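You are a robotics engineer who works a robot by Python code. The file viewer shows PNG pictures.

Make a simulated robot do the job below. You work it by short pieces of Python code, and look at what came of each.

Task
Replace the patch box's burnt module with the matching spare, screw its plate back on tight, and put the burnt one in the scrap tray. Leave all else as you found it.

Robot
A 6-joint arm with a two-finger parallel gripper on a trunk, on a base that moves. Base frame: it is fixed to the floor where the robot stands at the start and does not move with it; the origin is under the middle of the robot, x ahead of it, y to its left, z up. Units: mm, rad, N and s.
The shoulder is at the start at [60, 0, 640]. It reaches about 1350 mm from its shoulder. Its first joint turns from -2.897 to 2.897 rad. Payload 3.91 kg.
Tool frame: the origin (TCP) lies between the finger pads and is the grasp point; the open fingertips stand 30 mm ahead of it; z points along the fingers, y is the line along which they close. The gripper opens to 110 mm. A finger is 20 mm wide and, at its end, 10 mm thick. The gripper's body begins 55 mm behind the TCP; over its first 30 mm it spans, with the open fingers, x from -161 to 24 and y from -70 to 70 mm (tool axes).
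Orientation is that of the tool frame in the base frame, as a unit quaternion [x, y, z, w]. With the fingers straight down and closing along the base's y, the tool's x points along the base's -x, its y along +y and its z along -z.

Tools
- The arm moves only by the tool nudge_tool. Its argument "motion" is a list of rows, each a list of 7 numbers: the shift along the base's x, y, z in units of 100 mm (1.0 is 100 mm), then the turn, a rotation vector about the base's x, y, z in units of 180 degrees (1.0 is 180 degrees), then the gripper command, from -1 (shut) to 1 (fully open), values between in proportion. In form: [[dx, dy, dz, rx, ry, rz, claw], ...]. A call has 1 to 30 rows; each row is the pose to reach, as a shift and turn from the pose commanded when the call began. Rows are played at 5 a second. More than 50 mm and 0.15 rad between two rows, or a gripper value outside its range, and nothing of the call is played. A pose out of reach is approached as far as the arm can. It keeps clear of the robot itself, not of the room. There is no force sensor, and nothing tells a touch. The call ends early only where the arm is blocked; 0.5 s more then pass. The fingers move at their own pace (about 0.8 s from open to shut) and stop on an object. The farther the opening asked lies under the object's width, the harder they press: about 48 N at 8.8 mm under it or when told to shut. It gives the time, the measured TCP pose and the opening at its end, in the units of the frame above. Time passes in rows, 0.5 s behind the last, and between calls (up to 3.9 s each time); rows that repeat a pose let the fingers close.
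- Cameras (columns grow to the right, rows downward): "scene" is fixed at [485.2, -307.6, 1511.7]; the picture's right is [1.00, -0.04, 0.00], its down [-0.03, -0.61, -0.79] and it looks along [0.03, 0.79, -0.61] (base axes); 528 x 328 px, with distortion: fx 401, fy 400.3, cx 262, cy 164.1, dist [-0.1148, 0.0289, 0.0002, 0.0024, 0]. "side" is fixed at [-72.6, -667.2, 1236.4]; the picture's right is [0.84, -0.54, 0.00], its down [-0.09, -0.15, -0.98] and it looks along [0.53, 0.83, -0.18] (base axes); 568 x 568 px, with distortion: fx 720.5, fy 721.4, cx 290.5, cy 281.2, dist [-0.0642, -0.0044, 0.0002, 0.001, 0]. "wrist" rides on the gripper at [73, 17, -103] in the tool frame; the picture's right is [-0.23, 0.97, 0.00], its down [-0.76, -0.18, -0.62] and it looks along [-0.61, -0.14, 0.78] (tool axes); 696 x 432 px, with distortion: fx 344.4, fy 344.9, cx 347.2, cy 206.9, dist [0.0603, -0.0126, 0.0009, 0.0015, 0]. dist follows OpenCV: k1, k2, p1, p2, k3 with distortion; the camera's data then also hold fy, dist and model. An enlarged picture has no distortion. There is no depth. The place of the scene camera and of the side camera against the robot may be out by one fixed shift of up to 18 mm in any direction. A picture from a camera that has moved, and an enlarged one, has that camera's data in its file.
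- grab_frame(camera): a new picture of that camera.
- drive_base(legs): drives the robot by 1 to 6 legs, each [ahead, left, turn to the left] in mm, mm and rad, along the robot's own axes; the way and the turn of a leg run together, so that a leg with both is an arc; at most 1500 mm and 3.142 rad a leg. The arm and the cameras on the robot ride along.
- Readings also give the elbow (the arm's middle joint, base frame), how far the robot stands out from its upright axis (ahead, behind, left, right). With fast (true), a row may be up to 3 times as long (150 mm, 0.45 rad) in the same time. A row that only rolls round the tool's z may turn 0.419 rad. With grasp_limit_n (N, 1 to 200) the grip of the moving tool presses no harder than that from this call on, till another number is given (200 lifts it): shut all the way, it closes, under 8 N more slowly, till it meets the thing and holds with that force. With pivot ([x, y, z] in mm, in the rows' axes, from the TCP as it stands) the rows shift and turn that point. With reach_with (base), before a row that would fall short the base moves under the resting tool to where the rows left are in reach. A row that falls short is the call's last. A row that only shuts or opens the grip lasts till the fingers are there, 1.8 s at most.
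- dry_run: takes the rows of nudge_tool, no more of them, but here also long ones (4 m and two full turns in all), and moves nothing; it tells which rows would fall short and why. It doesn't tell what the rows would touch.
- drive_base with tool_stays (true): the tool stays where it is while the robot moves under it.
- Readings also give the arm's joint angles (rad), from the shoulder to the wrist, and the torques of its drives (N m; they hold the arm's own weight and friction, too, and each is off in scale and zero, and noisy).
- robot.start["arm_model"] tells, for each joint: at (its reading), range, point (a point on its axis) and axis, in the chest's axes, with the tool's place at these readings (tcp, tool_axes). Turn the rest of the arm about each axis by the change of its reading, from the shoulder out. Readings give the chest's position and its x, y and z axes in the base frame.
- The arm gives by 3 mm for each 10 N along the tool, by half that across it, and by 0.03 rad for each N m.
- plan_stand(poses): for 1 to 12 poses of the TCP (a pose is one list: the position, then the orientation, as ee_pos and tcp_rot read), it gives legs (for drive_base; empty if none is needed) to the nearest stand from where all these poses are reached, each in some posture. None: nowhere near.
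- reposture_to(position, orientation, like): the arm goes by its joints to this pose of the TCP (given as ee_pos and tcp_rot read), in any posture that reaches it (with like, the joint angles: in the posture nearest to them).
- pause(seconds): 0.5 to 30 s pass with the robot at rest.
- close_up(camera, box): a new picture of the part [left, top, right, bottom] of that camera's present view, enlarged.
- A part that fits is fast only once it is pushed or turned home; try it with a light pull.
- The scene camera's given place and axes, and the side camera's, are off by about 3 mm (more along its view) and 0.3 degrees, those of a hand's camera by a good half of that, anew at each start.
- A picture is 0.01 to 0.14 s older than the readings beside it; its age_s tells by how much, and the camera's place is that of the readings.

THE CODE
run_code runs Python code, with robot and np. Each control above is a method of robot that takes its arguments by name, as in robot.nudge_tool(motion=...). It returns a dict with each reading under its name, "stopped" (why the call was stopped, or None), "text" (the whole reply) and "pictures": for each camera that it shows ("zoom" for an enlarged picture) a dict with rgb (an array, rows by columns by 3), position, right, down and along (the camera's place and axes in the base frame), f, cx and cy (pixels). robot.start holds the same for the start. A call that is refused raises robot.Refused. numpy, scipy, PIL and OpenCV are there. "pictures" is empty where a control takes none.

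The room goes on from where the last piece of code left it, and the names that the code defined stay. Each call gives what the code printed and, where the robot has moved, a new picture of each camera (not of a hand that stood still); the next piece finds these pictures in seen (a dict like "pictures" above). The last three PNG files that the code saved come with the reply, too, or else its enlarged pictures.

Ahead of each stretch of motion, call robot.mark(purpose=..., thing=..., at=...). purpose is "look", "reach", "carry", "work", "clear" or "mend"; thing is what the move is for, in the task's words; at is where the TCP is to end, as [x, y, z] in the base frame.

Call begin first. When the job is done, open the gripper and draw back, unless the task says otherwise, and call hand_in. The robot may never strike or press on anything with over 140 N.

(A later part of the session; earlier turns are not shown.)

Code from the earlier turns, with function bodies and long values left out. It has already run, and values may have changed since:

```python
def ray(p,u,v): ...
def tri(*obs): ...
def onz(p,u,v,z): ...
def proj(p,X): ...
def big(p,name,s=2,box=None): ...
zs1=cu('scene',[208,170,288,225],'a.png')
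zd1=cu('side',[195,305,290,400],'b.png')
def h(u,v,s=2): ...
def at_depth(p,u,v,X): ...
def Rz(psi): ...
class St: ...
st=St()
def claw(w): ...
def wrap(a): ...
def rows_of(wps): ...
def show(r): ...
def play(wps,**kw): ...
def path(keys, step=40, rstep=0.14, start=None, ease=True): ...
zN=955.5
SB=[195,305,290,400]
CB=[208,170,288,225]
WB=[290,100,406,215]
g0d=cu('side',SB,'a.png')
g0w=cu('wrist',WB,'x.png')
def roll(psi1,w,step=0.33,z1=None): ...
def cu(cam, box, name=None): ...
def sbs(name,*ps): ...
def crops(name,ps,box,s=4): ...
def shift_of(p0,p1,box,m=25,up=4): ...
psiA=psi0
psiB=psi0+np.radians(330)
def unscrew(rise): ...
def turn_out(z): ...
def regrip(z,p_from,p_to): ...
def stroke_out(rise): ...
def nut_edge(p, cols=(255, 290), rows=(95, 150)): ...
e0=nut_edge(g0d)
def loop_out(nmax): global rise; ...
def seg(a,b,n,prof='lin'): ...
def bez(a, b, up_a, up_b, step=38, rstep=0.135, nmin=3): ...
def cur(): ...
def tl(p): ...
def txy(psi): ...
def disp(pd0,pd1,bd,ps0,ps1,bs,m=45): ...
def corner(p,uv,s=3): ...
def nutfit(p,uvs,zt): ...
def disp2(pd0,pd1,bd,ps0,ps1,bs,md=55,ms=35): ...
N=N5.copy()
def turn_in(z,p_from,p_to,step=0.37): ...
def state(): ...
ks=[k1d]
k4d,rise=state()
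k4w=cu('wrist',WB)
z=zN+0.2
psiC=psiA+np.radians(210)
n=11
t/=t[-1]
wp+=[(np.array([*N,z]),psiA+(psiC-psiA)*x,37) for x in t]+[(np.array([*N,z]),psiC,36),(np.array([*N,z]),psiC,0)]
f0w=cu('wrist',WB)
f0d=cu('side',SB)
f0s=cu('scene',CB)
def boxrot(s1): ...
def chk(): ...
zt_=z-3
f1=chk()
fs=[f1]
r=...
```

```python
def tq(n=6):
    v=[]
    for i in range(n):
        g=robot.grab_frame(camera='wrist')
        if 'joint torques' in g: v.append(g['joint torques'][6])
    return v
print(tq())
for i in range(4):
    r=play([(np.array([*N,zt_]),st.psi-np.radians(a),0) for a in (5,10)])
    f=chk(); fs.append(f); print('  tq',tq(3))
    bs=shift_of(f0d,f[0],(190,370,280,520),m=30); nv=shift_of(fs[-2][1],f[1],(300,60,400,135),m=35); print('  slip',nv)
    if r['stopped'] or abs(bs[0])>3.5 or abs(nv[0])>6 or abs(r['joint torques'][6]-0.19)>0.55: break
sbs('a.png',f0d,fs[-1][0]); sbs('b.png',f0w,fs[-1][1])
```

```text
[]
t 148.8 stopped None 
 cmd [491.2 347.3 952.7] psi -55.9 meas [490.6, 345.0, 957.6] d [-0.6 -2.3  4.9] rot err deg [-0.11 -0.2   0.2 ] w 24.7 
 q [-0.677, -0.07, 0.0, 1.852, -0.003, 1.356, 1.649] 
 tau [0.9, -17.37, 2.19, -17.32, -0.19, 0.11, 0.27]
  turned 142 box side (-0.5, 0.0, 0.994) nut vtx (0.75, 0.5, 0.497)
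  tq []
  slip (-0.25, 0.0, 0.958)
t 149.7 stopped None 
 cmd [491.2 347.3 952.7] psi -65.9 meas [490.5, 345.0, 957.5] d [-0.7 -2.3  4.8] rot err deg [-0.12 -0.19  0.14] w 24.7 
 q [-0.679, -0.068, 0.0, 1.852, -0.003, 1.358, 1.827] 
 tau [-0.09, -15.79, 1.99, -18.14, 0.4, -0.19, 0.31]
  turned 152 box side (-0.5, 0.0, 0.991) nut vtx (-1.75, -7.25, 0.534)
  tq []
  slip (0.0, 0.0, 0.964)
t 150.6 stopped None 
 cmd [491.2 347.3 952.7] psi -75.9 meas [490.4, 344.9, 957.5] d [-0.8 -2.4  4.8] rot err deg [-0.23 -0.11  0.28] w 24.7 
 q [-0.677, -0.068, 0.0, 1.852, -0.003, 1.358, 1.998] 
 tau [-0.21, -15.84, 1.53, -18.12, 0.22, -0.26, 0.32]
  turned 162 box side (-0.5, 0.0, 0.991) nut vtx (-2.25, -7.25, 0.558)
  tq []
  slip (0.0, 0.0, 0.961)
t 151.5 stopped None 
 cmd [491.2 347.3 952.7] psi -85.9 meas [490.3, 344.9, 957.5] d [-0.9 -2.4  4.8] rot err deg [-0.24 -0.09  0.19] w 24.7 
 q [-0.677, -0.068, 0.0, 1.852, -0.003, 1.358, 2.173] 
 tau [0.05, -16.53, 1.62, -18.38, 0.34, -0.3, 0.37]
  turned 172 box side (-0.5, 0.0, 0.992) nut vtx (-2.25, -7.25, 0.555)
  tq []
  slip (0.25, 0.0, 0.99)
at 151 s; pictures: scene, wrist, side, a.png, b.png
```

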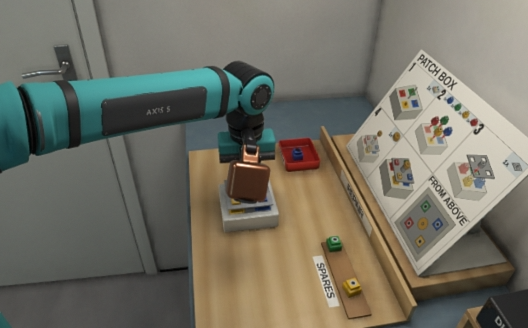

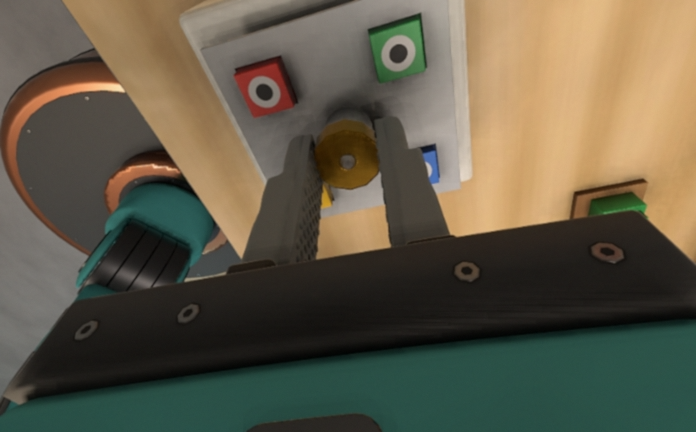

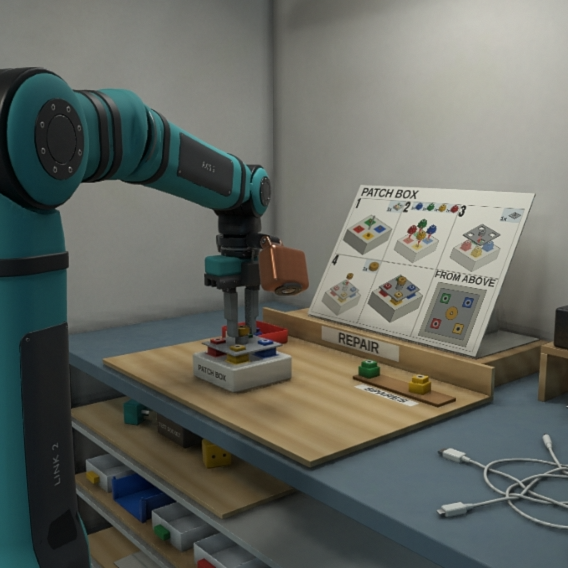

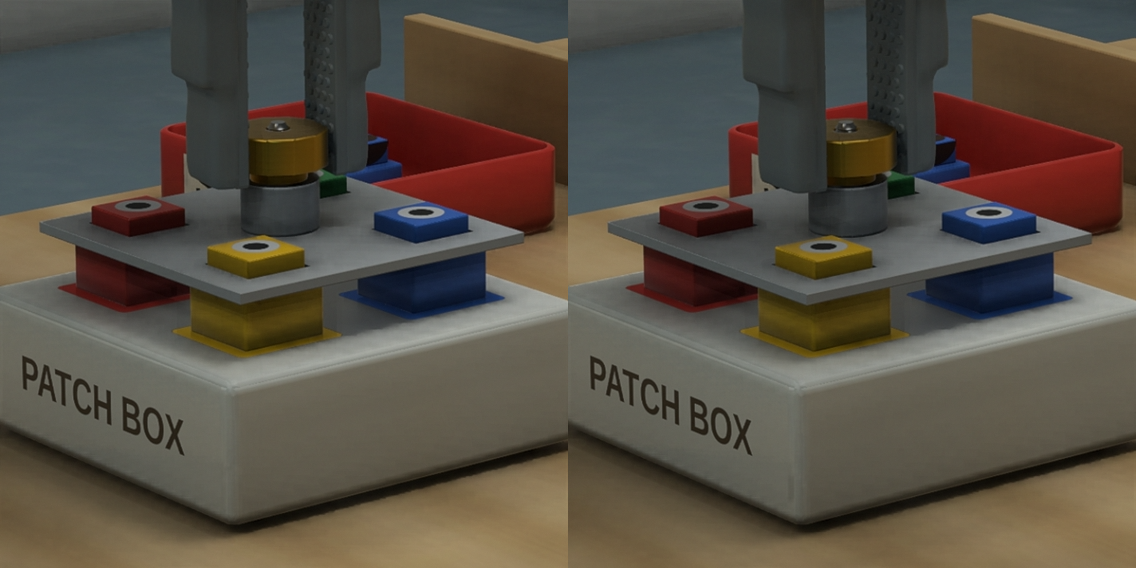

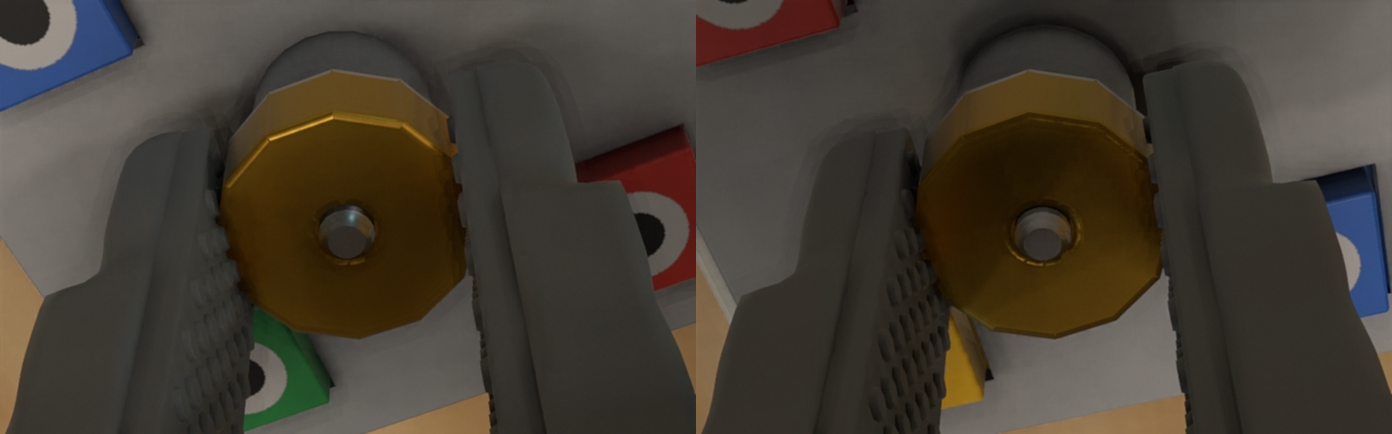

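```python
fl=fs[-1][0]
for nm,g in {'start':zd1,'g0':g0d,'k4':k4d,'f0':f0d,'f1':f1[0],'last':fl}.items():
    print(nm,round((e0-nut_edge(g,cols=(268,292),rows=(110,150)))*0.284,2))
print('plate',shift_of(f0d,fl,(478,218,530,250),m=12),shift_of(f0d,fl,(30,215,70,245),m=12), shift_of(zd1,fl,(478,218,530,250),m=12))
crops('a.png',[zd1,f0d,fl],(235,105,335,245),5)
```

```text
start 0.09
g0 0.02
k4 0.24
f0 0.33
f1 0.13
last -0.08
plate (-0.25, 1.0, 0.995) (0.0, 0.25, 0.991) (-0.75, 0.25, 0.998)
at 151 s; pictures: a.png
```

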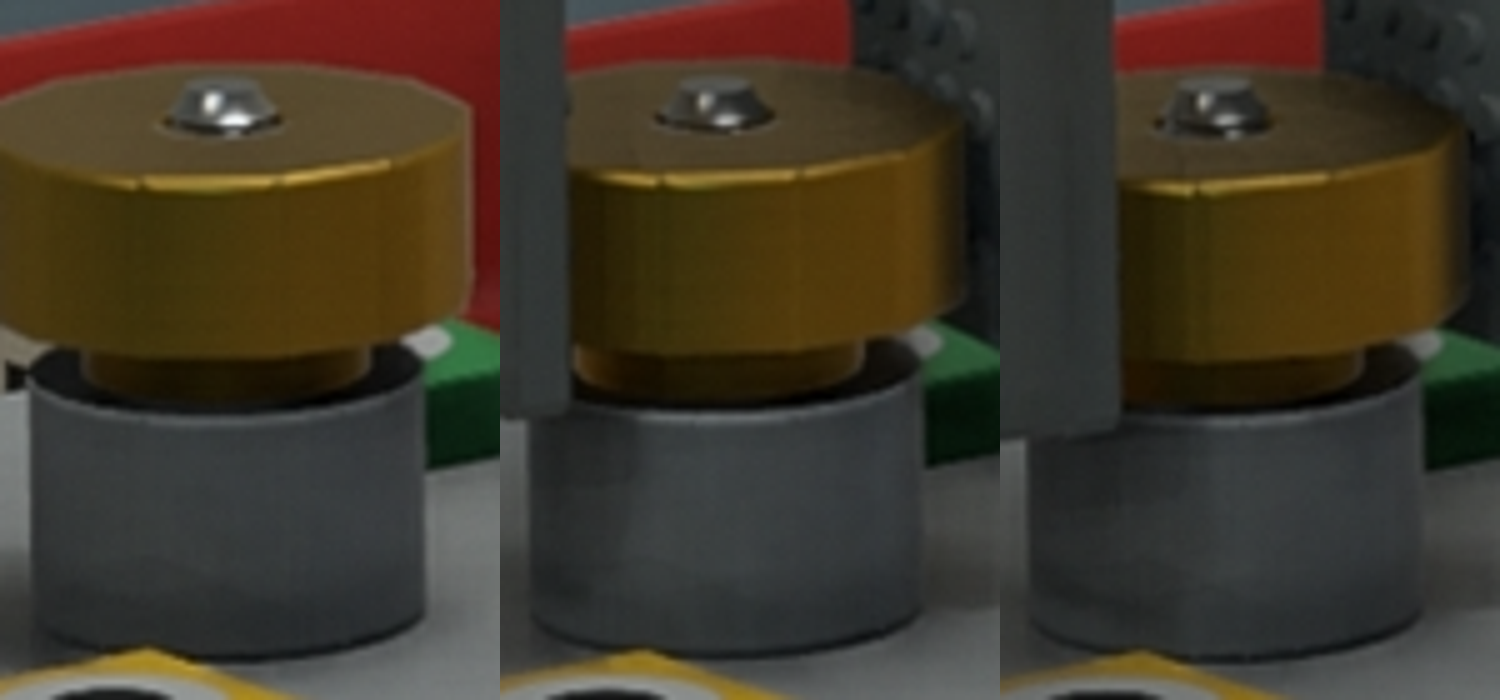

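```python
for i in range(4):
    r=play([(np.array([*N,zt_]),st.psi-np.radians(a),0) for a in (5,10)])
    f=chk(); fs.append(f)
    bs=shift_of(f0d,f[0],(190,370,280,520),m=30); nv=shift_of(fs[-2][1],f[1],(300,60,400,135),m=35); print('  slip',nv,'rise',round((e0-nut_edge(f[0],cols=(268,292),rows=(110,150)))*0.284,2))
    if r['stopped'] or abs(bs[0])>3.5 or abs(nv[0])>6 or abs(r['joint torques'][6]-0.19)>0.55: break
sbs('a.png',f0d,fs[-1][0]); sbs('b.png',f0w,fs[-1][1])
```

```text
t 152.4 stopped None 
 cmd [491.2 347.3 952.7] psi -95.9 meas [490.8, 345.1, 958.0] d [-0.4 -2.2  5.3] rot err deg [-0.08  0.09  0.3 ] w 24.7 
 q [-0.677, -0.068, 0.0, 1.852, -0.003, 1.36, 2.347] 
 tau [0.27, -16.89, 2.08, -17.94, 0.43, -0.24, 0.34]
  turned 182 box side (-0.25, 0.0, 0.995) nut vtx (-2.25, -7.25, 0.541)
  slip (0.0, 0.0, 0.981) rise -0.1
t 153.3 stopped None 
 cmd [491.2 347.3 952.7] psi -105.9 meas [490.7, 345.2, 958.0] d [-0.5 -2.1  5.3] rot err deg [-0.23  0.11  0.37] w 24.7 
 q [-0.677, -0.068, 0.0, 1.852, -0.003, 1.36, 2.52] 
 tau [-0.33, -16.04, 1.77, -17.86, 0.23, -0.11, 0.34]
  turned 192 box side (-0.25, 0.0, 0.997) nut vtx (-2.0, -7.25, 0.525)
  slip (-0.25, 0.0, 0.961) rise -0.14
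t 154.3 stopped None 
 cmd [491.2 347.3 952.7] psi -115.9 meas [490.7, 345.2, 957.9] d [-0.5 -2.1  5.2] rot err deg [-0.28  0.23  0.32] w 24.7 
 q [-0.677, -0.068, 0.0, 1.852, -0.002, 1.36, 2.693] 
 tau [1.62, -14.6, 1.57, -19.64, -0.24, -0.72, 0.49]
  turned 202 box side (-0.25, 0.0, 0.997) nut vtx (-16.5, -2.5, 0.496)
  slip (0.0, 0.0, 0.946) rise -0.16
t 155.2 stopped None 
 cmd [491.2 347.3 952.7] psi -125.9 meas [490.6, 345.3, 957.9] d [-0.6 -2.   5.2] rot err deg [-0.26  0.25  0.51] w 24.7 
 q [-0.677, -0.066, 0.0, 1.852, 0.0, 1.361, 2.866] 
 tau [1.62, -14.78, 1.5, -19.18, -0.21, -0.98, 0.36]
  turned 212 box side (-0.25, 0.0, 0.997) nut vtx (1.0, 0.75, 0.389)
  slip (-0.75, 0.0, 0.746) rise -0.18
at 155 s; pictures: scene, wrist, side, a.png, b.png
```

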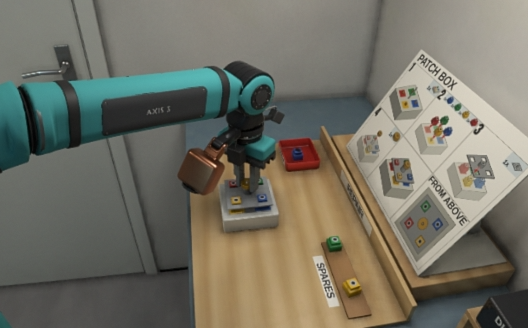

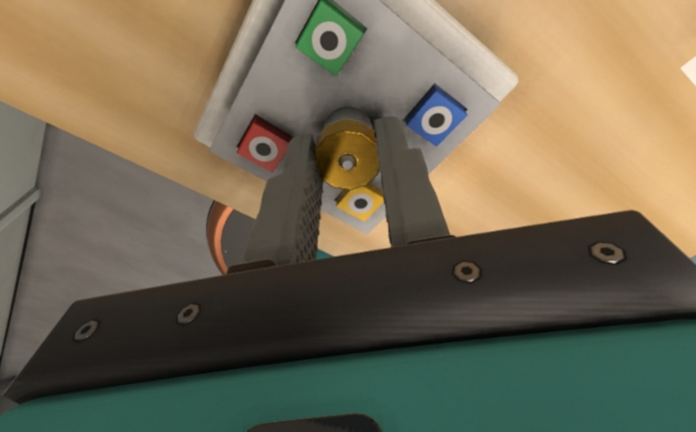

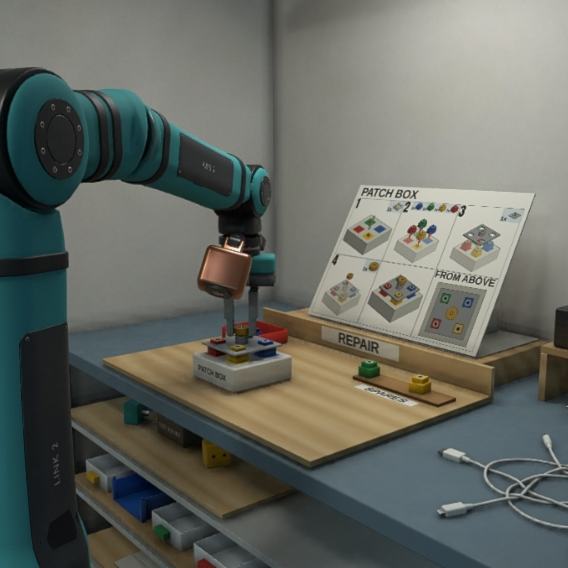

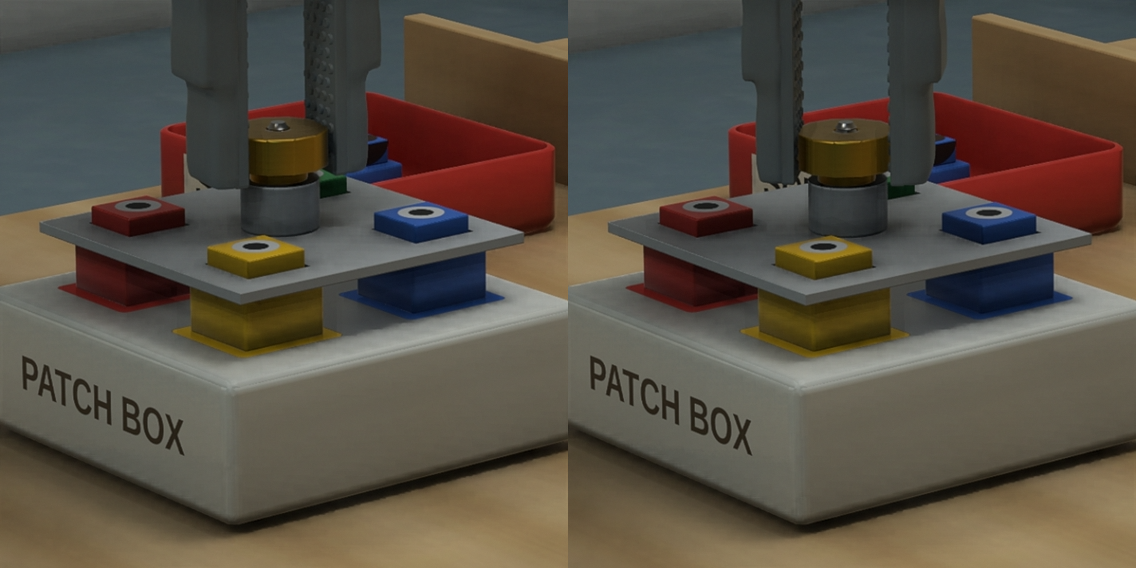

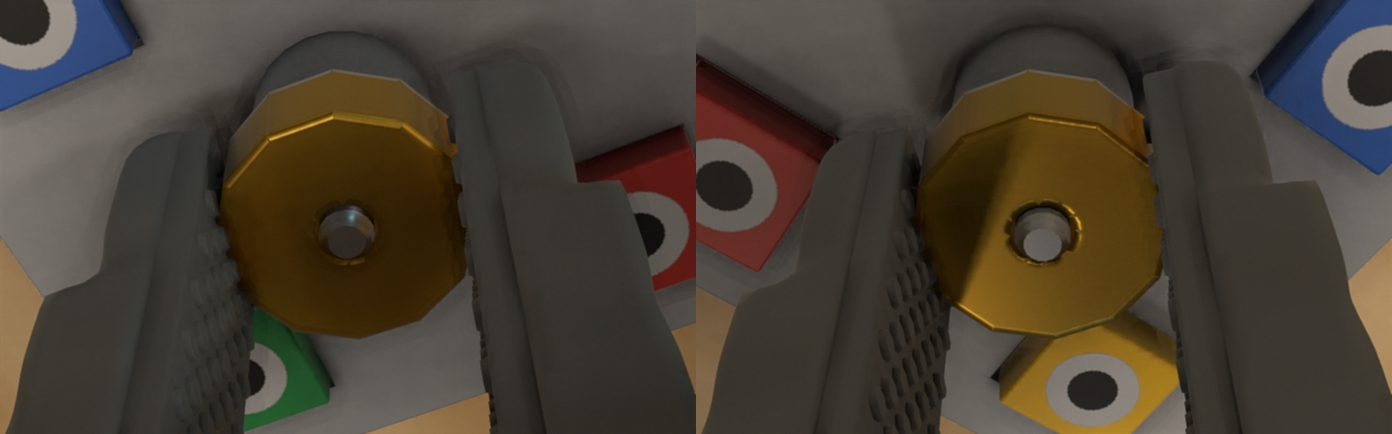

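```python
z=zN; p_from=st.psi; psiD=p_from+np.radians(210)
robot.mark(purpose='work',thing="the plate's nut (tighten)",at=[*N,zt_])
wp=[(np.array([*N,z]),st.psi,0),(np.array([*N,z]),st.psi,37)]
n=11; t=np.cumsum([.6]+[1]*(n-2)+[.6]); t/=t[-1]
wp+=[(np.array([*N,z]),p_from+(psiD-p_from)*x,37) for x in t]+[(np.array([*N,z]),psiD,36),(np.array([*N,z]),psiD,0)]
r=play(wp)
psiC=psiD
f0w=cu('wrist',WB); f0d=cu('side',SB); fs=[(f0d,f0w,None)]
for i in range(4):
    r=play([(np.array([*N,zt_]),st.psi-np.radians(a),0) for a in (7,14)])
    f=chk(); fs.append(f)
    bs=shift_of(f0d,f[0],(190,370,280,520),m=30); nv=shift_of(fs[-2][1],f[1],(300,60,400,135),m=35); print('  slip',nv,'rise',round((e0-nut_edge(f[0],cols=(268,292),rows=(110,150)))*0.284,2))
    if r['stopped'] or abs(bs[0])>3.5 or abs(nv[0])>6 or abs(r['joint torques'][6]-0.19)>0.55: break
sbs('a.png',f0d,fs[-1][0]); sbs('b.png',f0w,fs[-1][1])
```

```text
t 159.0 stopped None 
 cmd [491.2 347.3 955.5] psi 84.1 meas [491.6, 345.8, 958.5] d [ 0.4 -1.5  3. ] rot err deg [-0.09 -0.08  0.14] w 26.4 
 q [-0.679, -0.07, 0.0, 1.854, -0.002, 1.354, -0.791] 
 tau [-0.43, -21.41, 1.86, -20.33, 0.41, 0.51, 0.16]
t 160.0 stopped None 
 cmd [491.2 347.3 952.7] psi 70.1 meas [491.6, 345.8, 958.4] d [ 0.4 -1.5  5.7] rot err deg [-0.09 -0.07  0.52] w 26.4 
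 q [-0.677, -0.07, 0.0, 1.852, -0.002, 1.354, -0.555] 
 tau [0.66, -17.03, 1.69, -17.5, 0.28, 0.04, 0.45]
  turned 14 box side (0.0, 0.0, 0.997) nut vtx (0.75, -0.25, 0.938)
  slip (0.75, -0.25, 0.947) rise -0.21
t 161.0 stopped None 
 cmd [491.2 347.3 952.7] psi 56.1 meas [491.7, 345.7, 958.4] d [ 0.5 -1.6  5.7] rot err deg [-0.1  -0.05  0.46] w 26.4 
 q [-0.677, -0.07, 0.0, 1.852, -0.002, 1.356, -0.309] 
 tau [0.62, -17.52, 1.29, -17.71, 0.21, -0.01, 0.4]
  turned 28 box side (-0.25, 0.0, 0.997) nut vtx (0.75, -0.25, 0.864)
  slip (0.0, 0.0, 0.979) rise -0.24
t 161.9 stopped None 
 cmd [491.2 347.3 952.7] psi 42.1 meas [491.8, 345.7, 958.4] d [ 0.6 -1.6  5.7] rot err deg [-0.07 -0.15  0.46] w 26.4 
 q [-0.677, -0.07, 0.0, 1.852, -0.002, 1.356, -0.065] 
 tau [0.37, -17.47, 1.86, -18.06, 0.12, 0.06, 0.46]
  turned 42 box side (-0.25, 0.0, 0.998) nut vtx (0.0, 0.0, 0.863)
  slip (0.0, 0.0, 0.988) rise -0.28
t 162.8 stopped None 
 cmd [491.2 347.3 952.7] psi 28.1 meas [491.8, 345.7, 958.3] d [ 0.6 -1.6  5.6] rot err deg [-0.11 -0.03  0.72] w 26.4 
 q [-0.677, -0.068, 0.0, 1.852, -0.002, 1.356, 0.178] 
 tau [0.4, -16.77, 1.96, -17.86, 0.0, 0.04, 0.54]
  turned 56 box side (-0.25, 0.0, 0.998) nut vtx (-0.25, 0.25, 0.878)
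  slip (0.0, 0.25, 0.965) rise -0.28
at 163 s; pictures: scene, wrist, side, a.png, b.png
```

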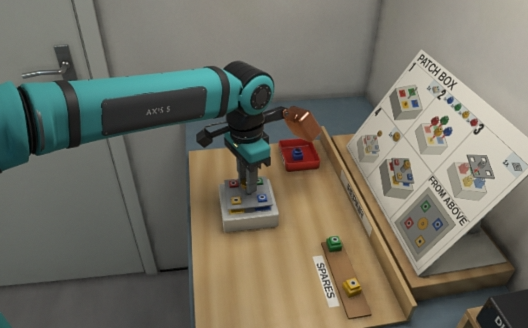

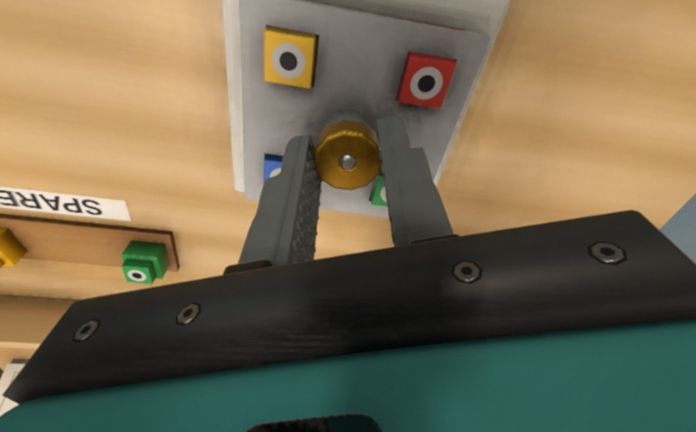

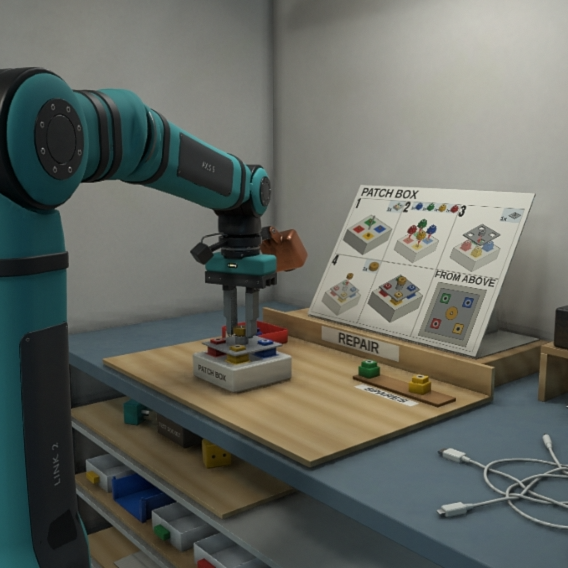

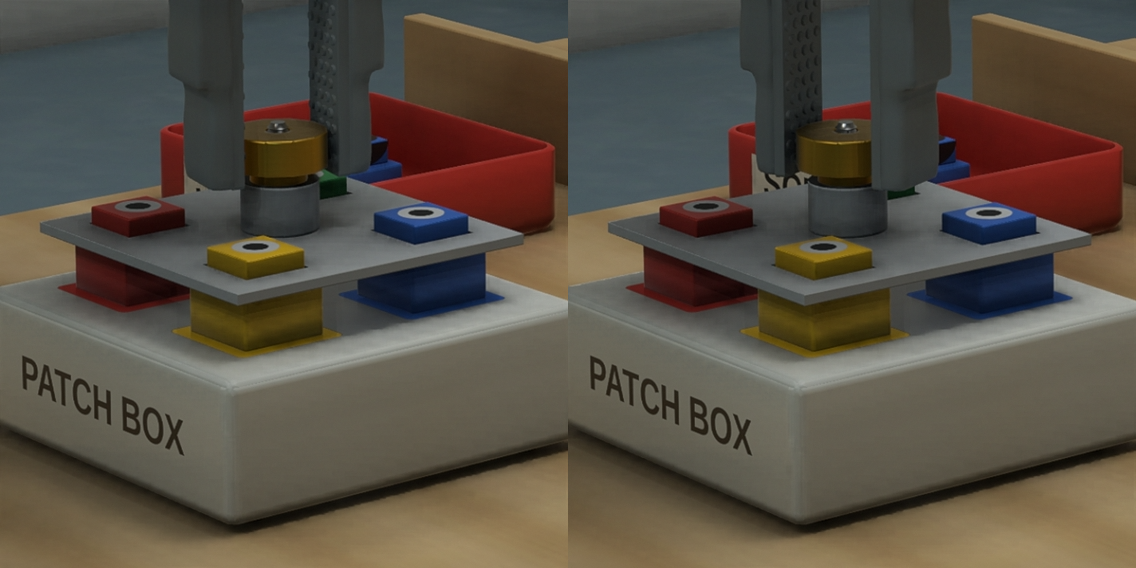

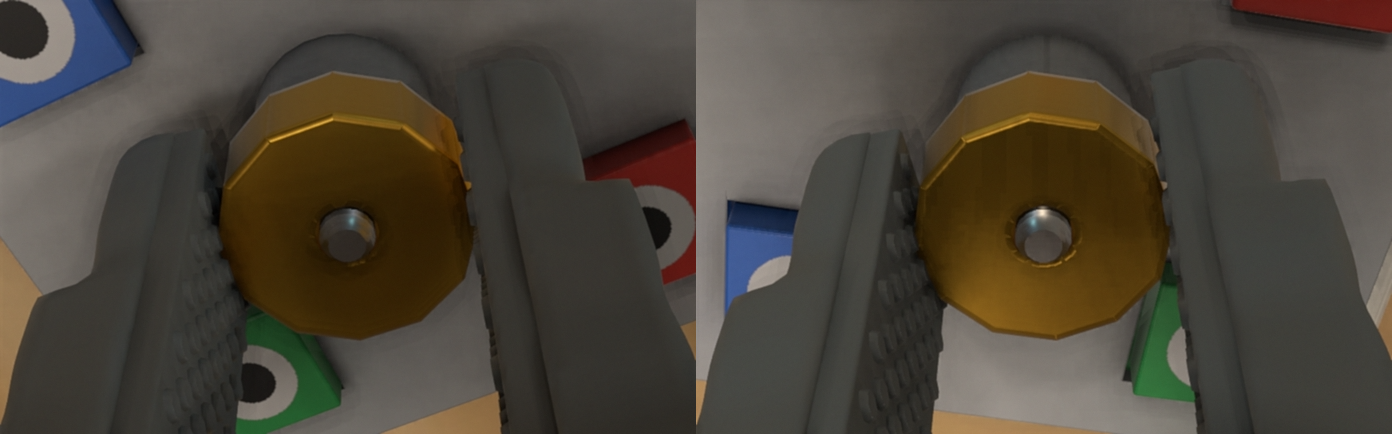

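```python
for i in range(4):
    r=play([(np.array([*N,zt_]),st.psi-np.radians(a),0) for a in (7,15,22)])
    f=chk(); fs.append(f)
    bs=shift_of(f0d,f[0],(190,370,280,520),m=30); nv=shift_of(fs[-2][1],f[1],(300,60,400,135),m=35); print('  slip',nv)
    if r['stopped'] or abs(bs[0])>3.5 or abs(nv[0])>6 or r['joint torques'][6]-0.19>0.48: break
sbs('a.png',f0d,fs[-1][0]); sbs('b.png',f0w,fs[-1][1])
```

```text
t 163.9 stopped None 
 cmd [491.2 347.3 952.7] psi 6.1 meas [491.9, 345.5, 958.3] d [ 0.7 -1.8  5.6] rot err deg [-0.11 -0.01  0.78] w 26.4 
 q [-0.677, -0.068, 0.0, 1.852, -0.002, 1.356, 0.56] 
 tau [0.62, -17.64, 1.92, -17.74, 0.01, 0.01, 0.54]
  turned 78 box side (-0.25, 0.0, 0.998) nut vtx (-0.5, 0.5, 0.773)
  slip (0.25, 0.25, 0.915)
t 165.1 stopped None 
 cmd [491.2 347.3 952.7] psi -15.9 meas [491.9, 345.4, 958.3] d [ 0.7 -1.9  5.6] rot err deg [-0.1   0.13  0.61] w 26.4 
 q [-0.677, -0.068, 0.0, 1.852, -0.002, 1.356, 0.942] 
 tau [1.51, -16.55, 1.38, -16.27, 0.08, 0.15, 0.52]
  turned 100 box side (-0.25, 0.0, 0.998) nut vtx (0.25, 0.5, 0.713)
  slip (0.0, 0.25, 0.97)
t 166.4 stopped None 
 cmd [491.2 347.3 952.7] psi -37.9 meas [490.4, 345.5, 957.9] d [-0.8 -1.8  5.2] rot err deg [0.   0.   0.34] w 26.6 
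 q [-0.677, -0.068, 0.0, 1.854, -0.002, 1.354, 1.332] 
 tau [1.33, -17.61, 1.84, -17.85, -0.11, -0.05, 0.33]
  turned 122 box side (-0.25, 0.0, 0.998) nut vtx (-12.75, 7.75, 0.44)
  slip (-6.75, 6.0, 0.716)
at 166 s; pictures: scene, wrist, side, a.png, b.png
```

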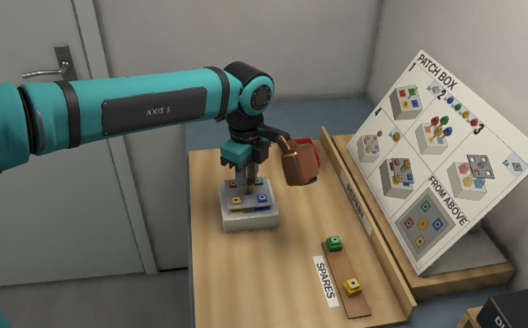

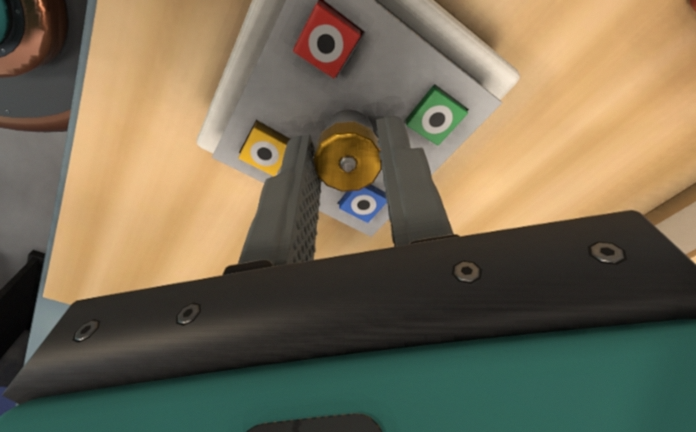

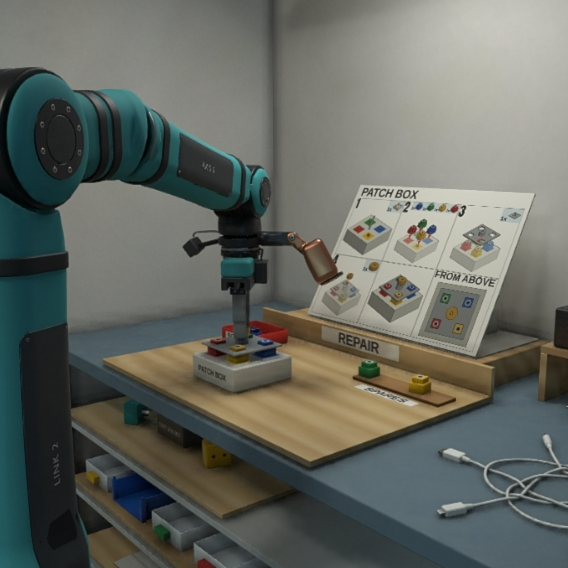

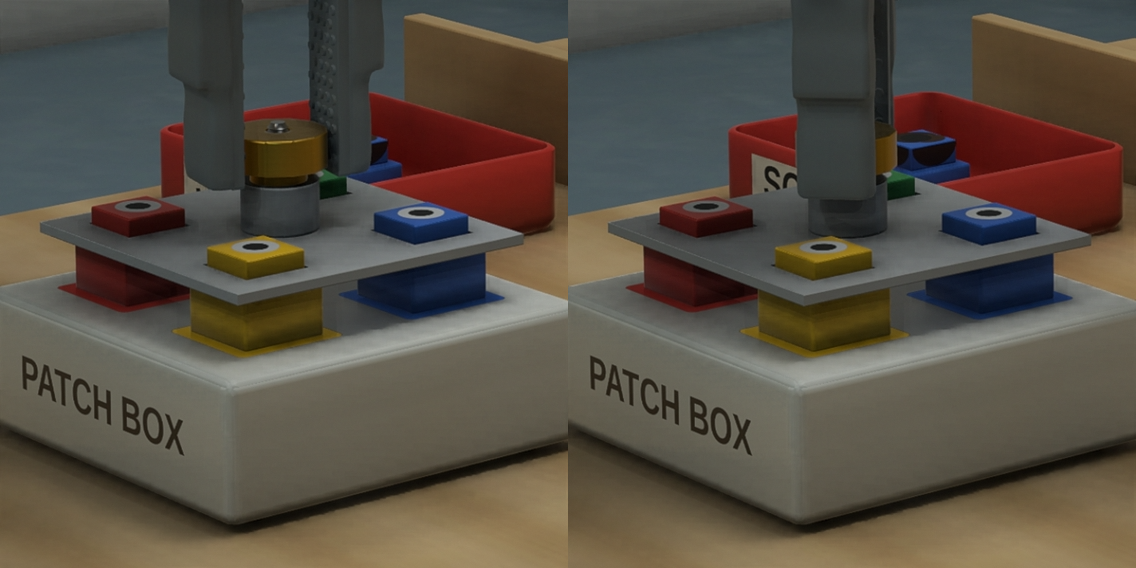

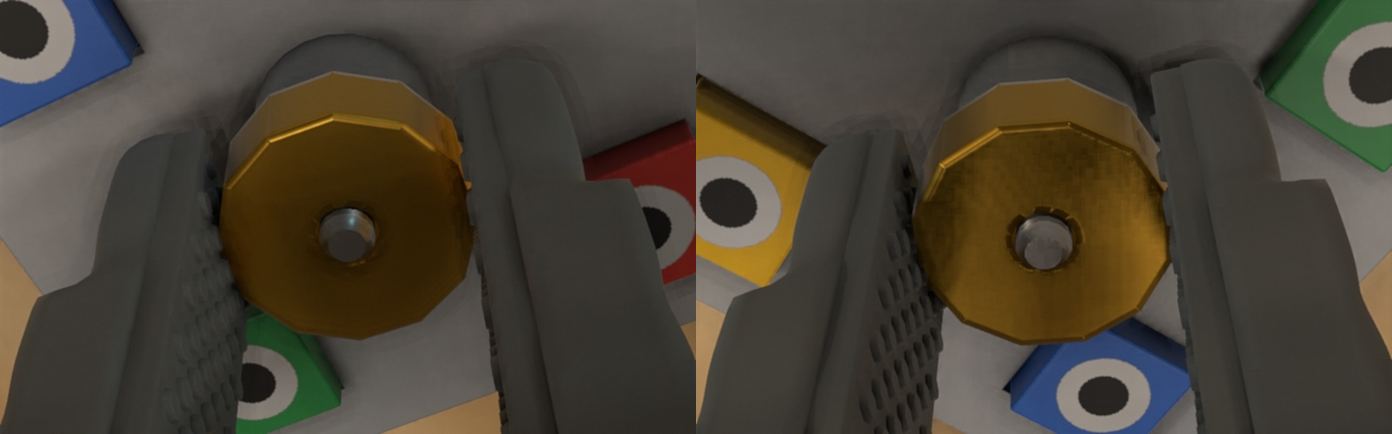

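```python
end=[440,380,1090]
robot.mark(purpose='clear',thing="the plate's nut",at=end)
ps=st.psi
wp=[(np.array([*N,zN]),ps,0),(np.array([*N,zN]),ps,42)]
wp+=[(np.array(p,float),ps,w) for p,w in [((*N,964),46),((*N,984),60),((488,349,1012),80),((478,356,1044),100),((460,367,1072),110),((446,376,1086),110),(end,110)]]
r=play(wp)
e_d=cu('side',SB); e_s=cu('scene',CB)
print('rise',round((e0-nut_edge(e_d,cols=(268,292),rows=(110,150)))*0.284,2))
print('box',shift_of(zd1,e_d,(26,350,190,460),m=14),'plate',shift_of(zd1,e_d,(478,218,530,250),m=12),shift_of(zd1,e_d,(30,215,70,245),m=12))
sbs('a.png',zd1,e_d); sbs('b.png',zs1,e_s)
e_a=cu('scene',[180,125,420,325]); big(e_a,'c.png')
```

```text
t 168.9 stopped None 
 cmd [ 440.  380. 1090.] psi -37.9 meas [438.8, 379.2, 1092.4] d [-1.2 -0.8  2.4] rot err deg [-0.33  0.11 -0.17] w 109.8 
 q [-0.787, -0.096, 0.0, 1.634, -0.003, 1.607, 1.45] 
 tau [1.06, -19.33, 2.09, -20.71, -0.21, 0.1, 0.25]
rise -0.35
box (-1.5, 0.0, 0.986) plate (-1.25, 1.5, 0.991) (0.0, 0.25, 0.951)
at 169 s; pictures: scene, wrist, side, a.png, b.png, c.png
```

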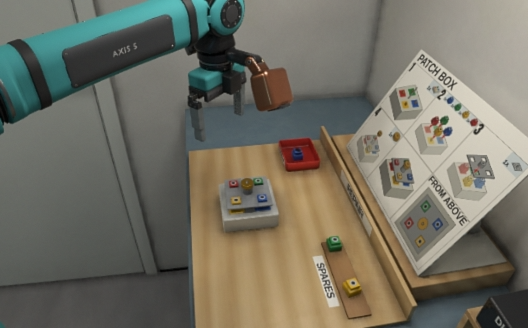

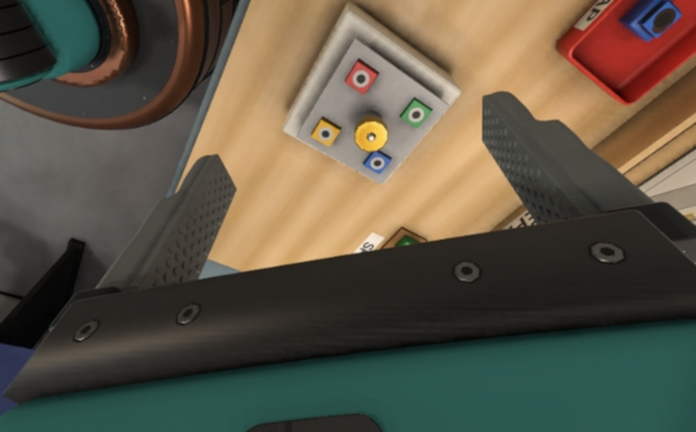

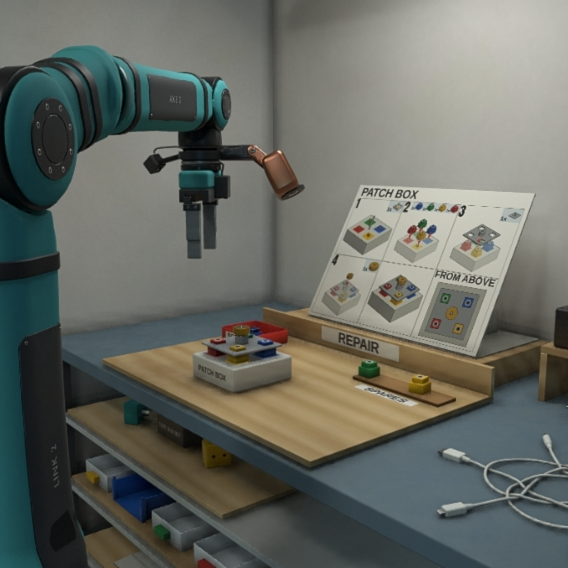

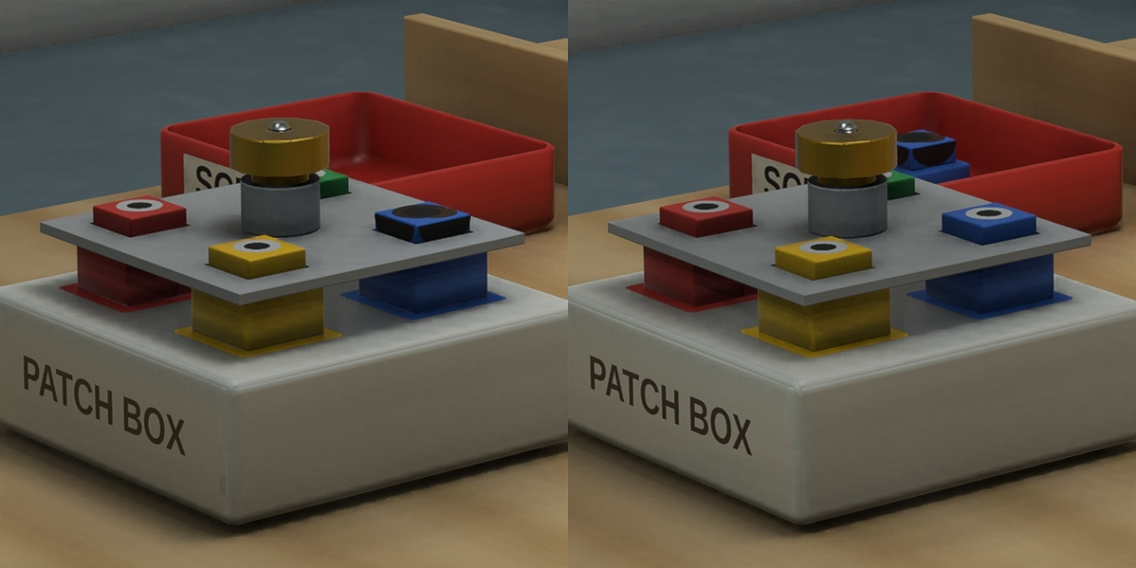

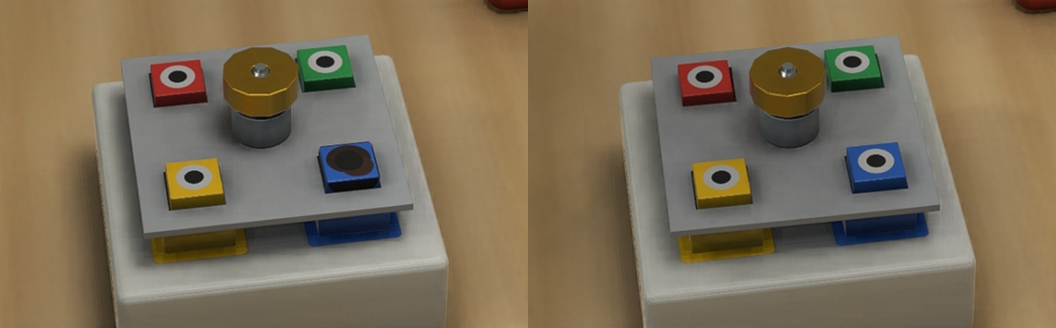

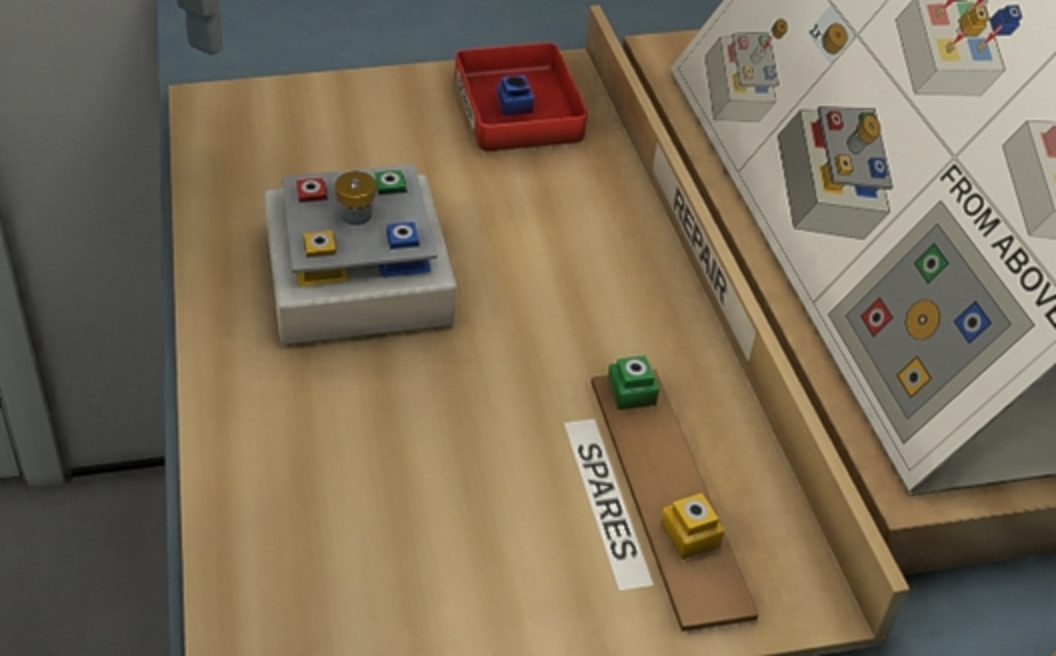

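Request:
hand_in()

```text
Handed in.
```

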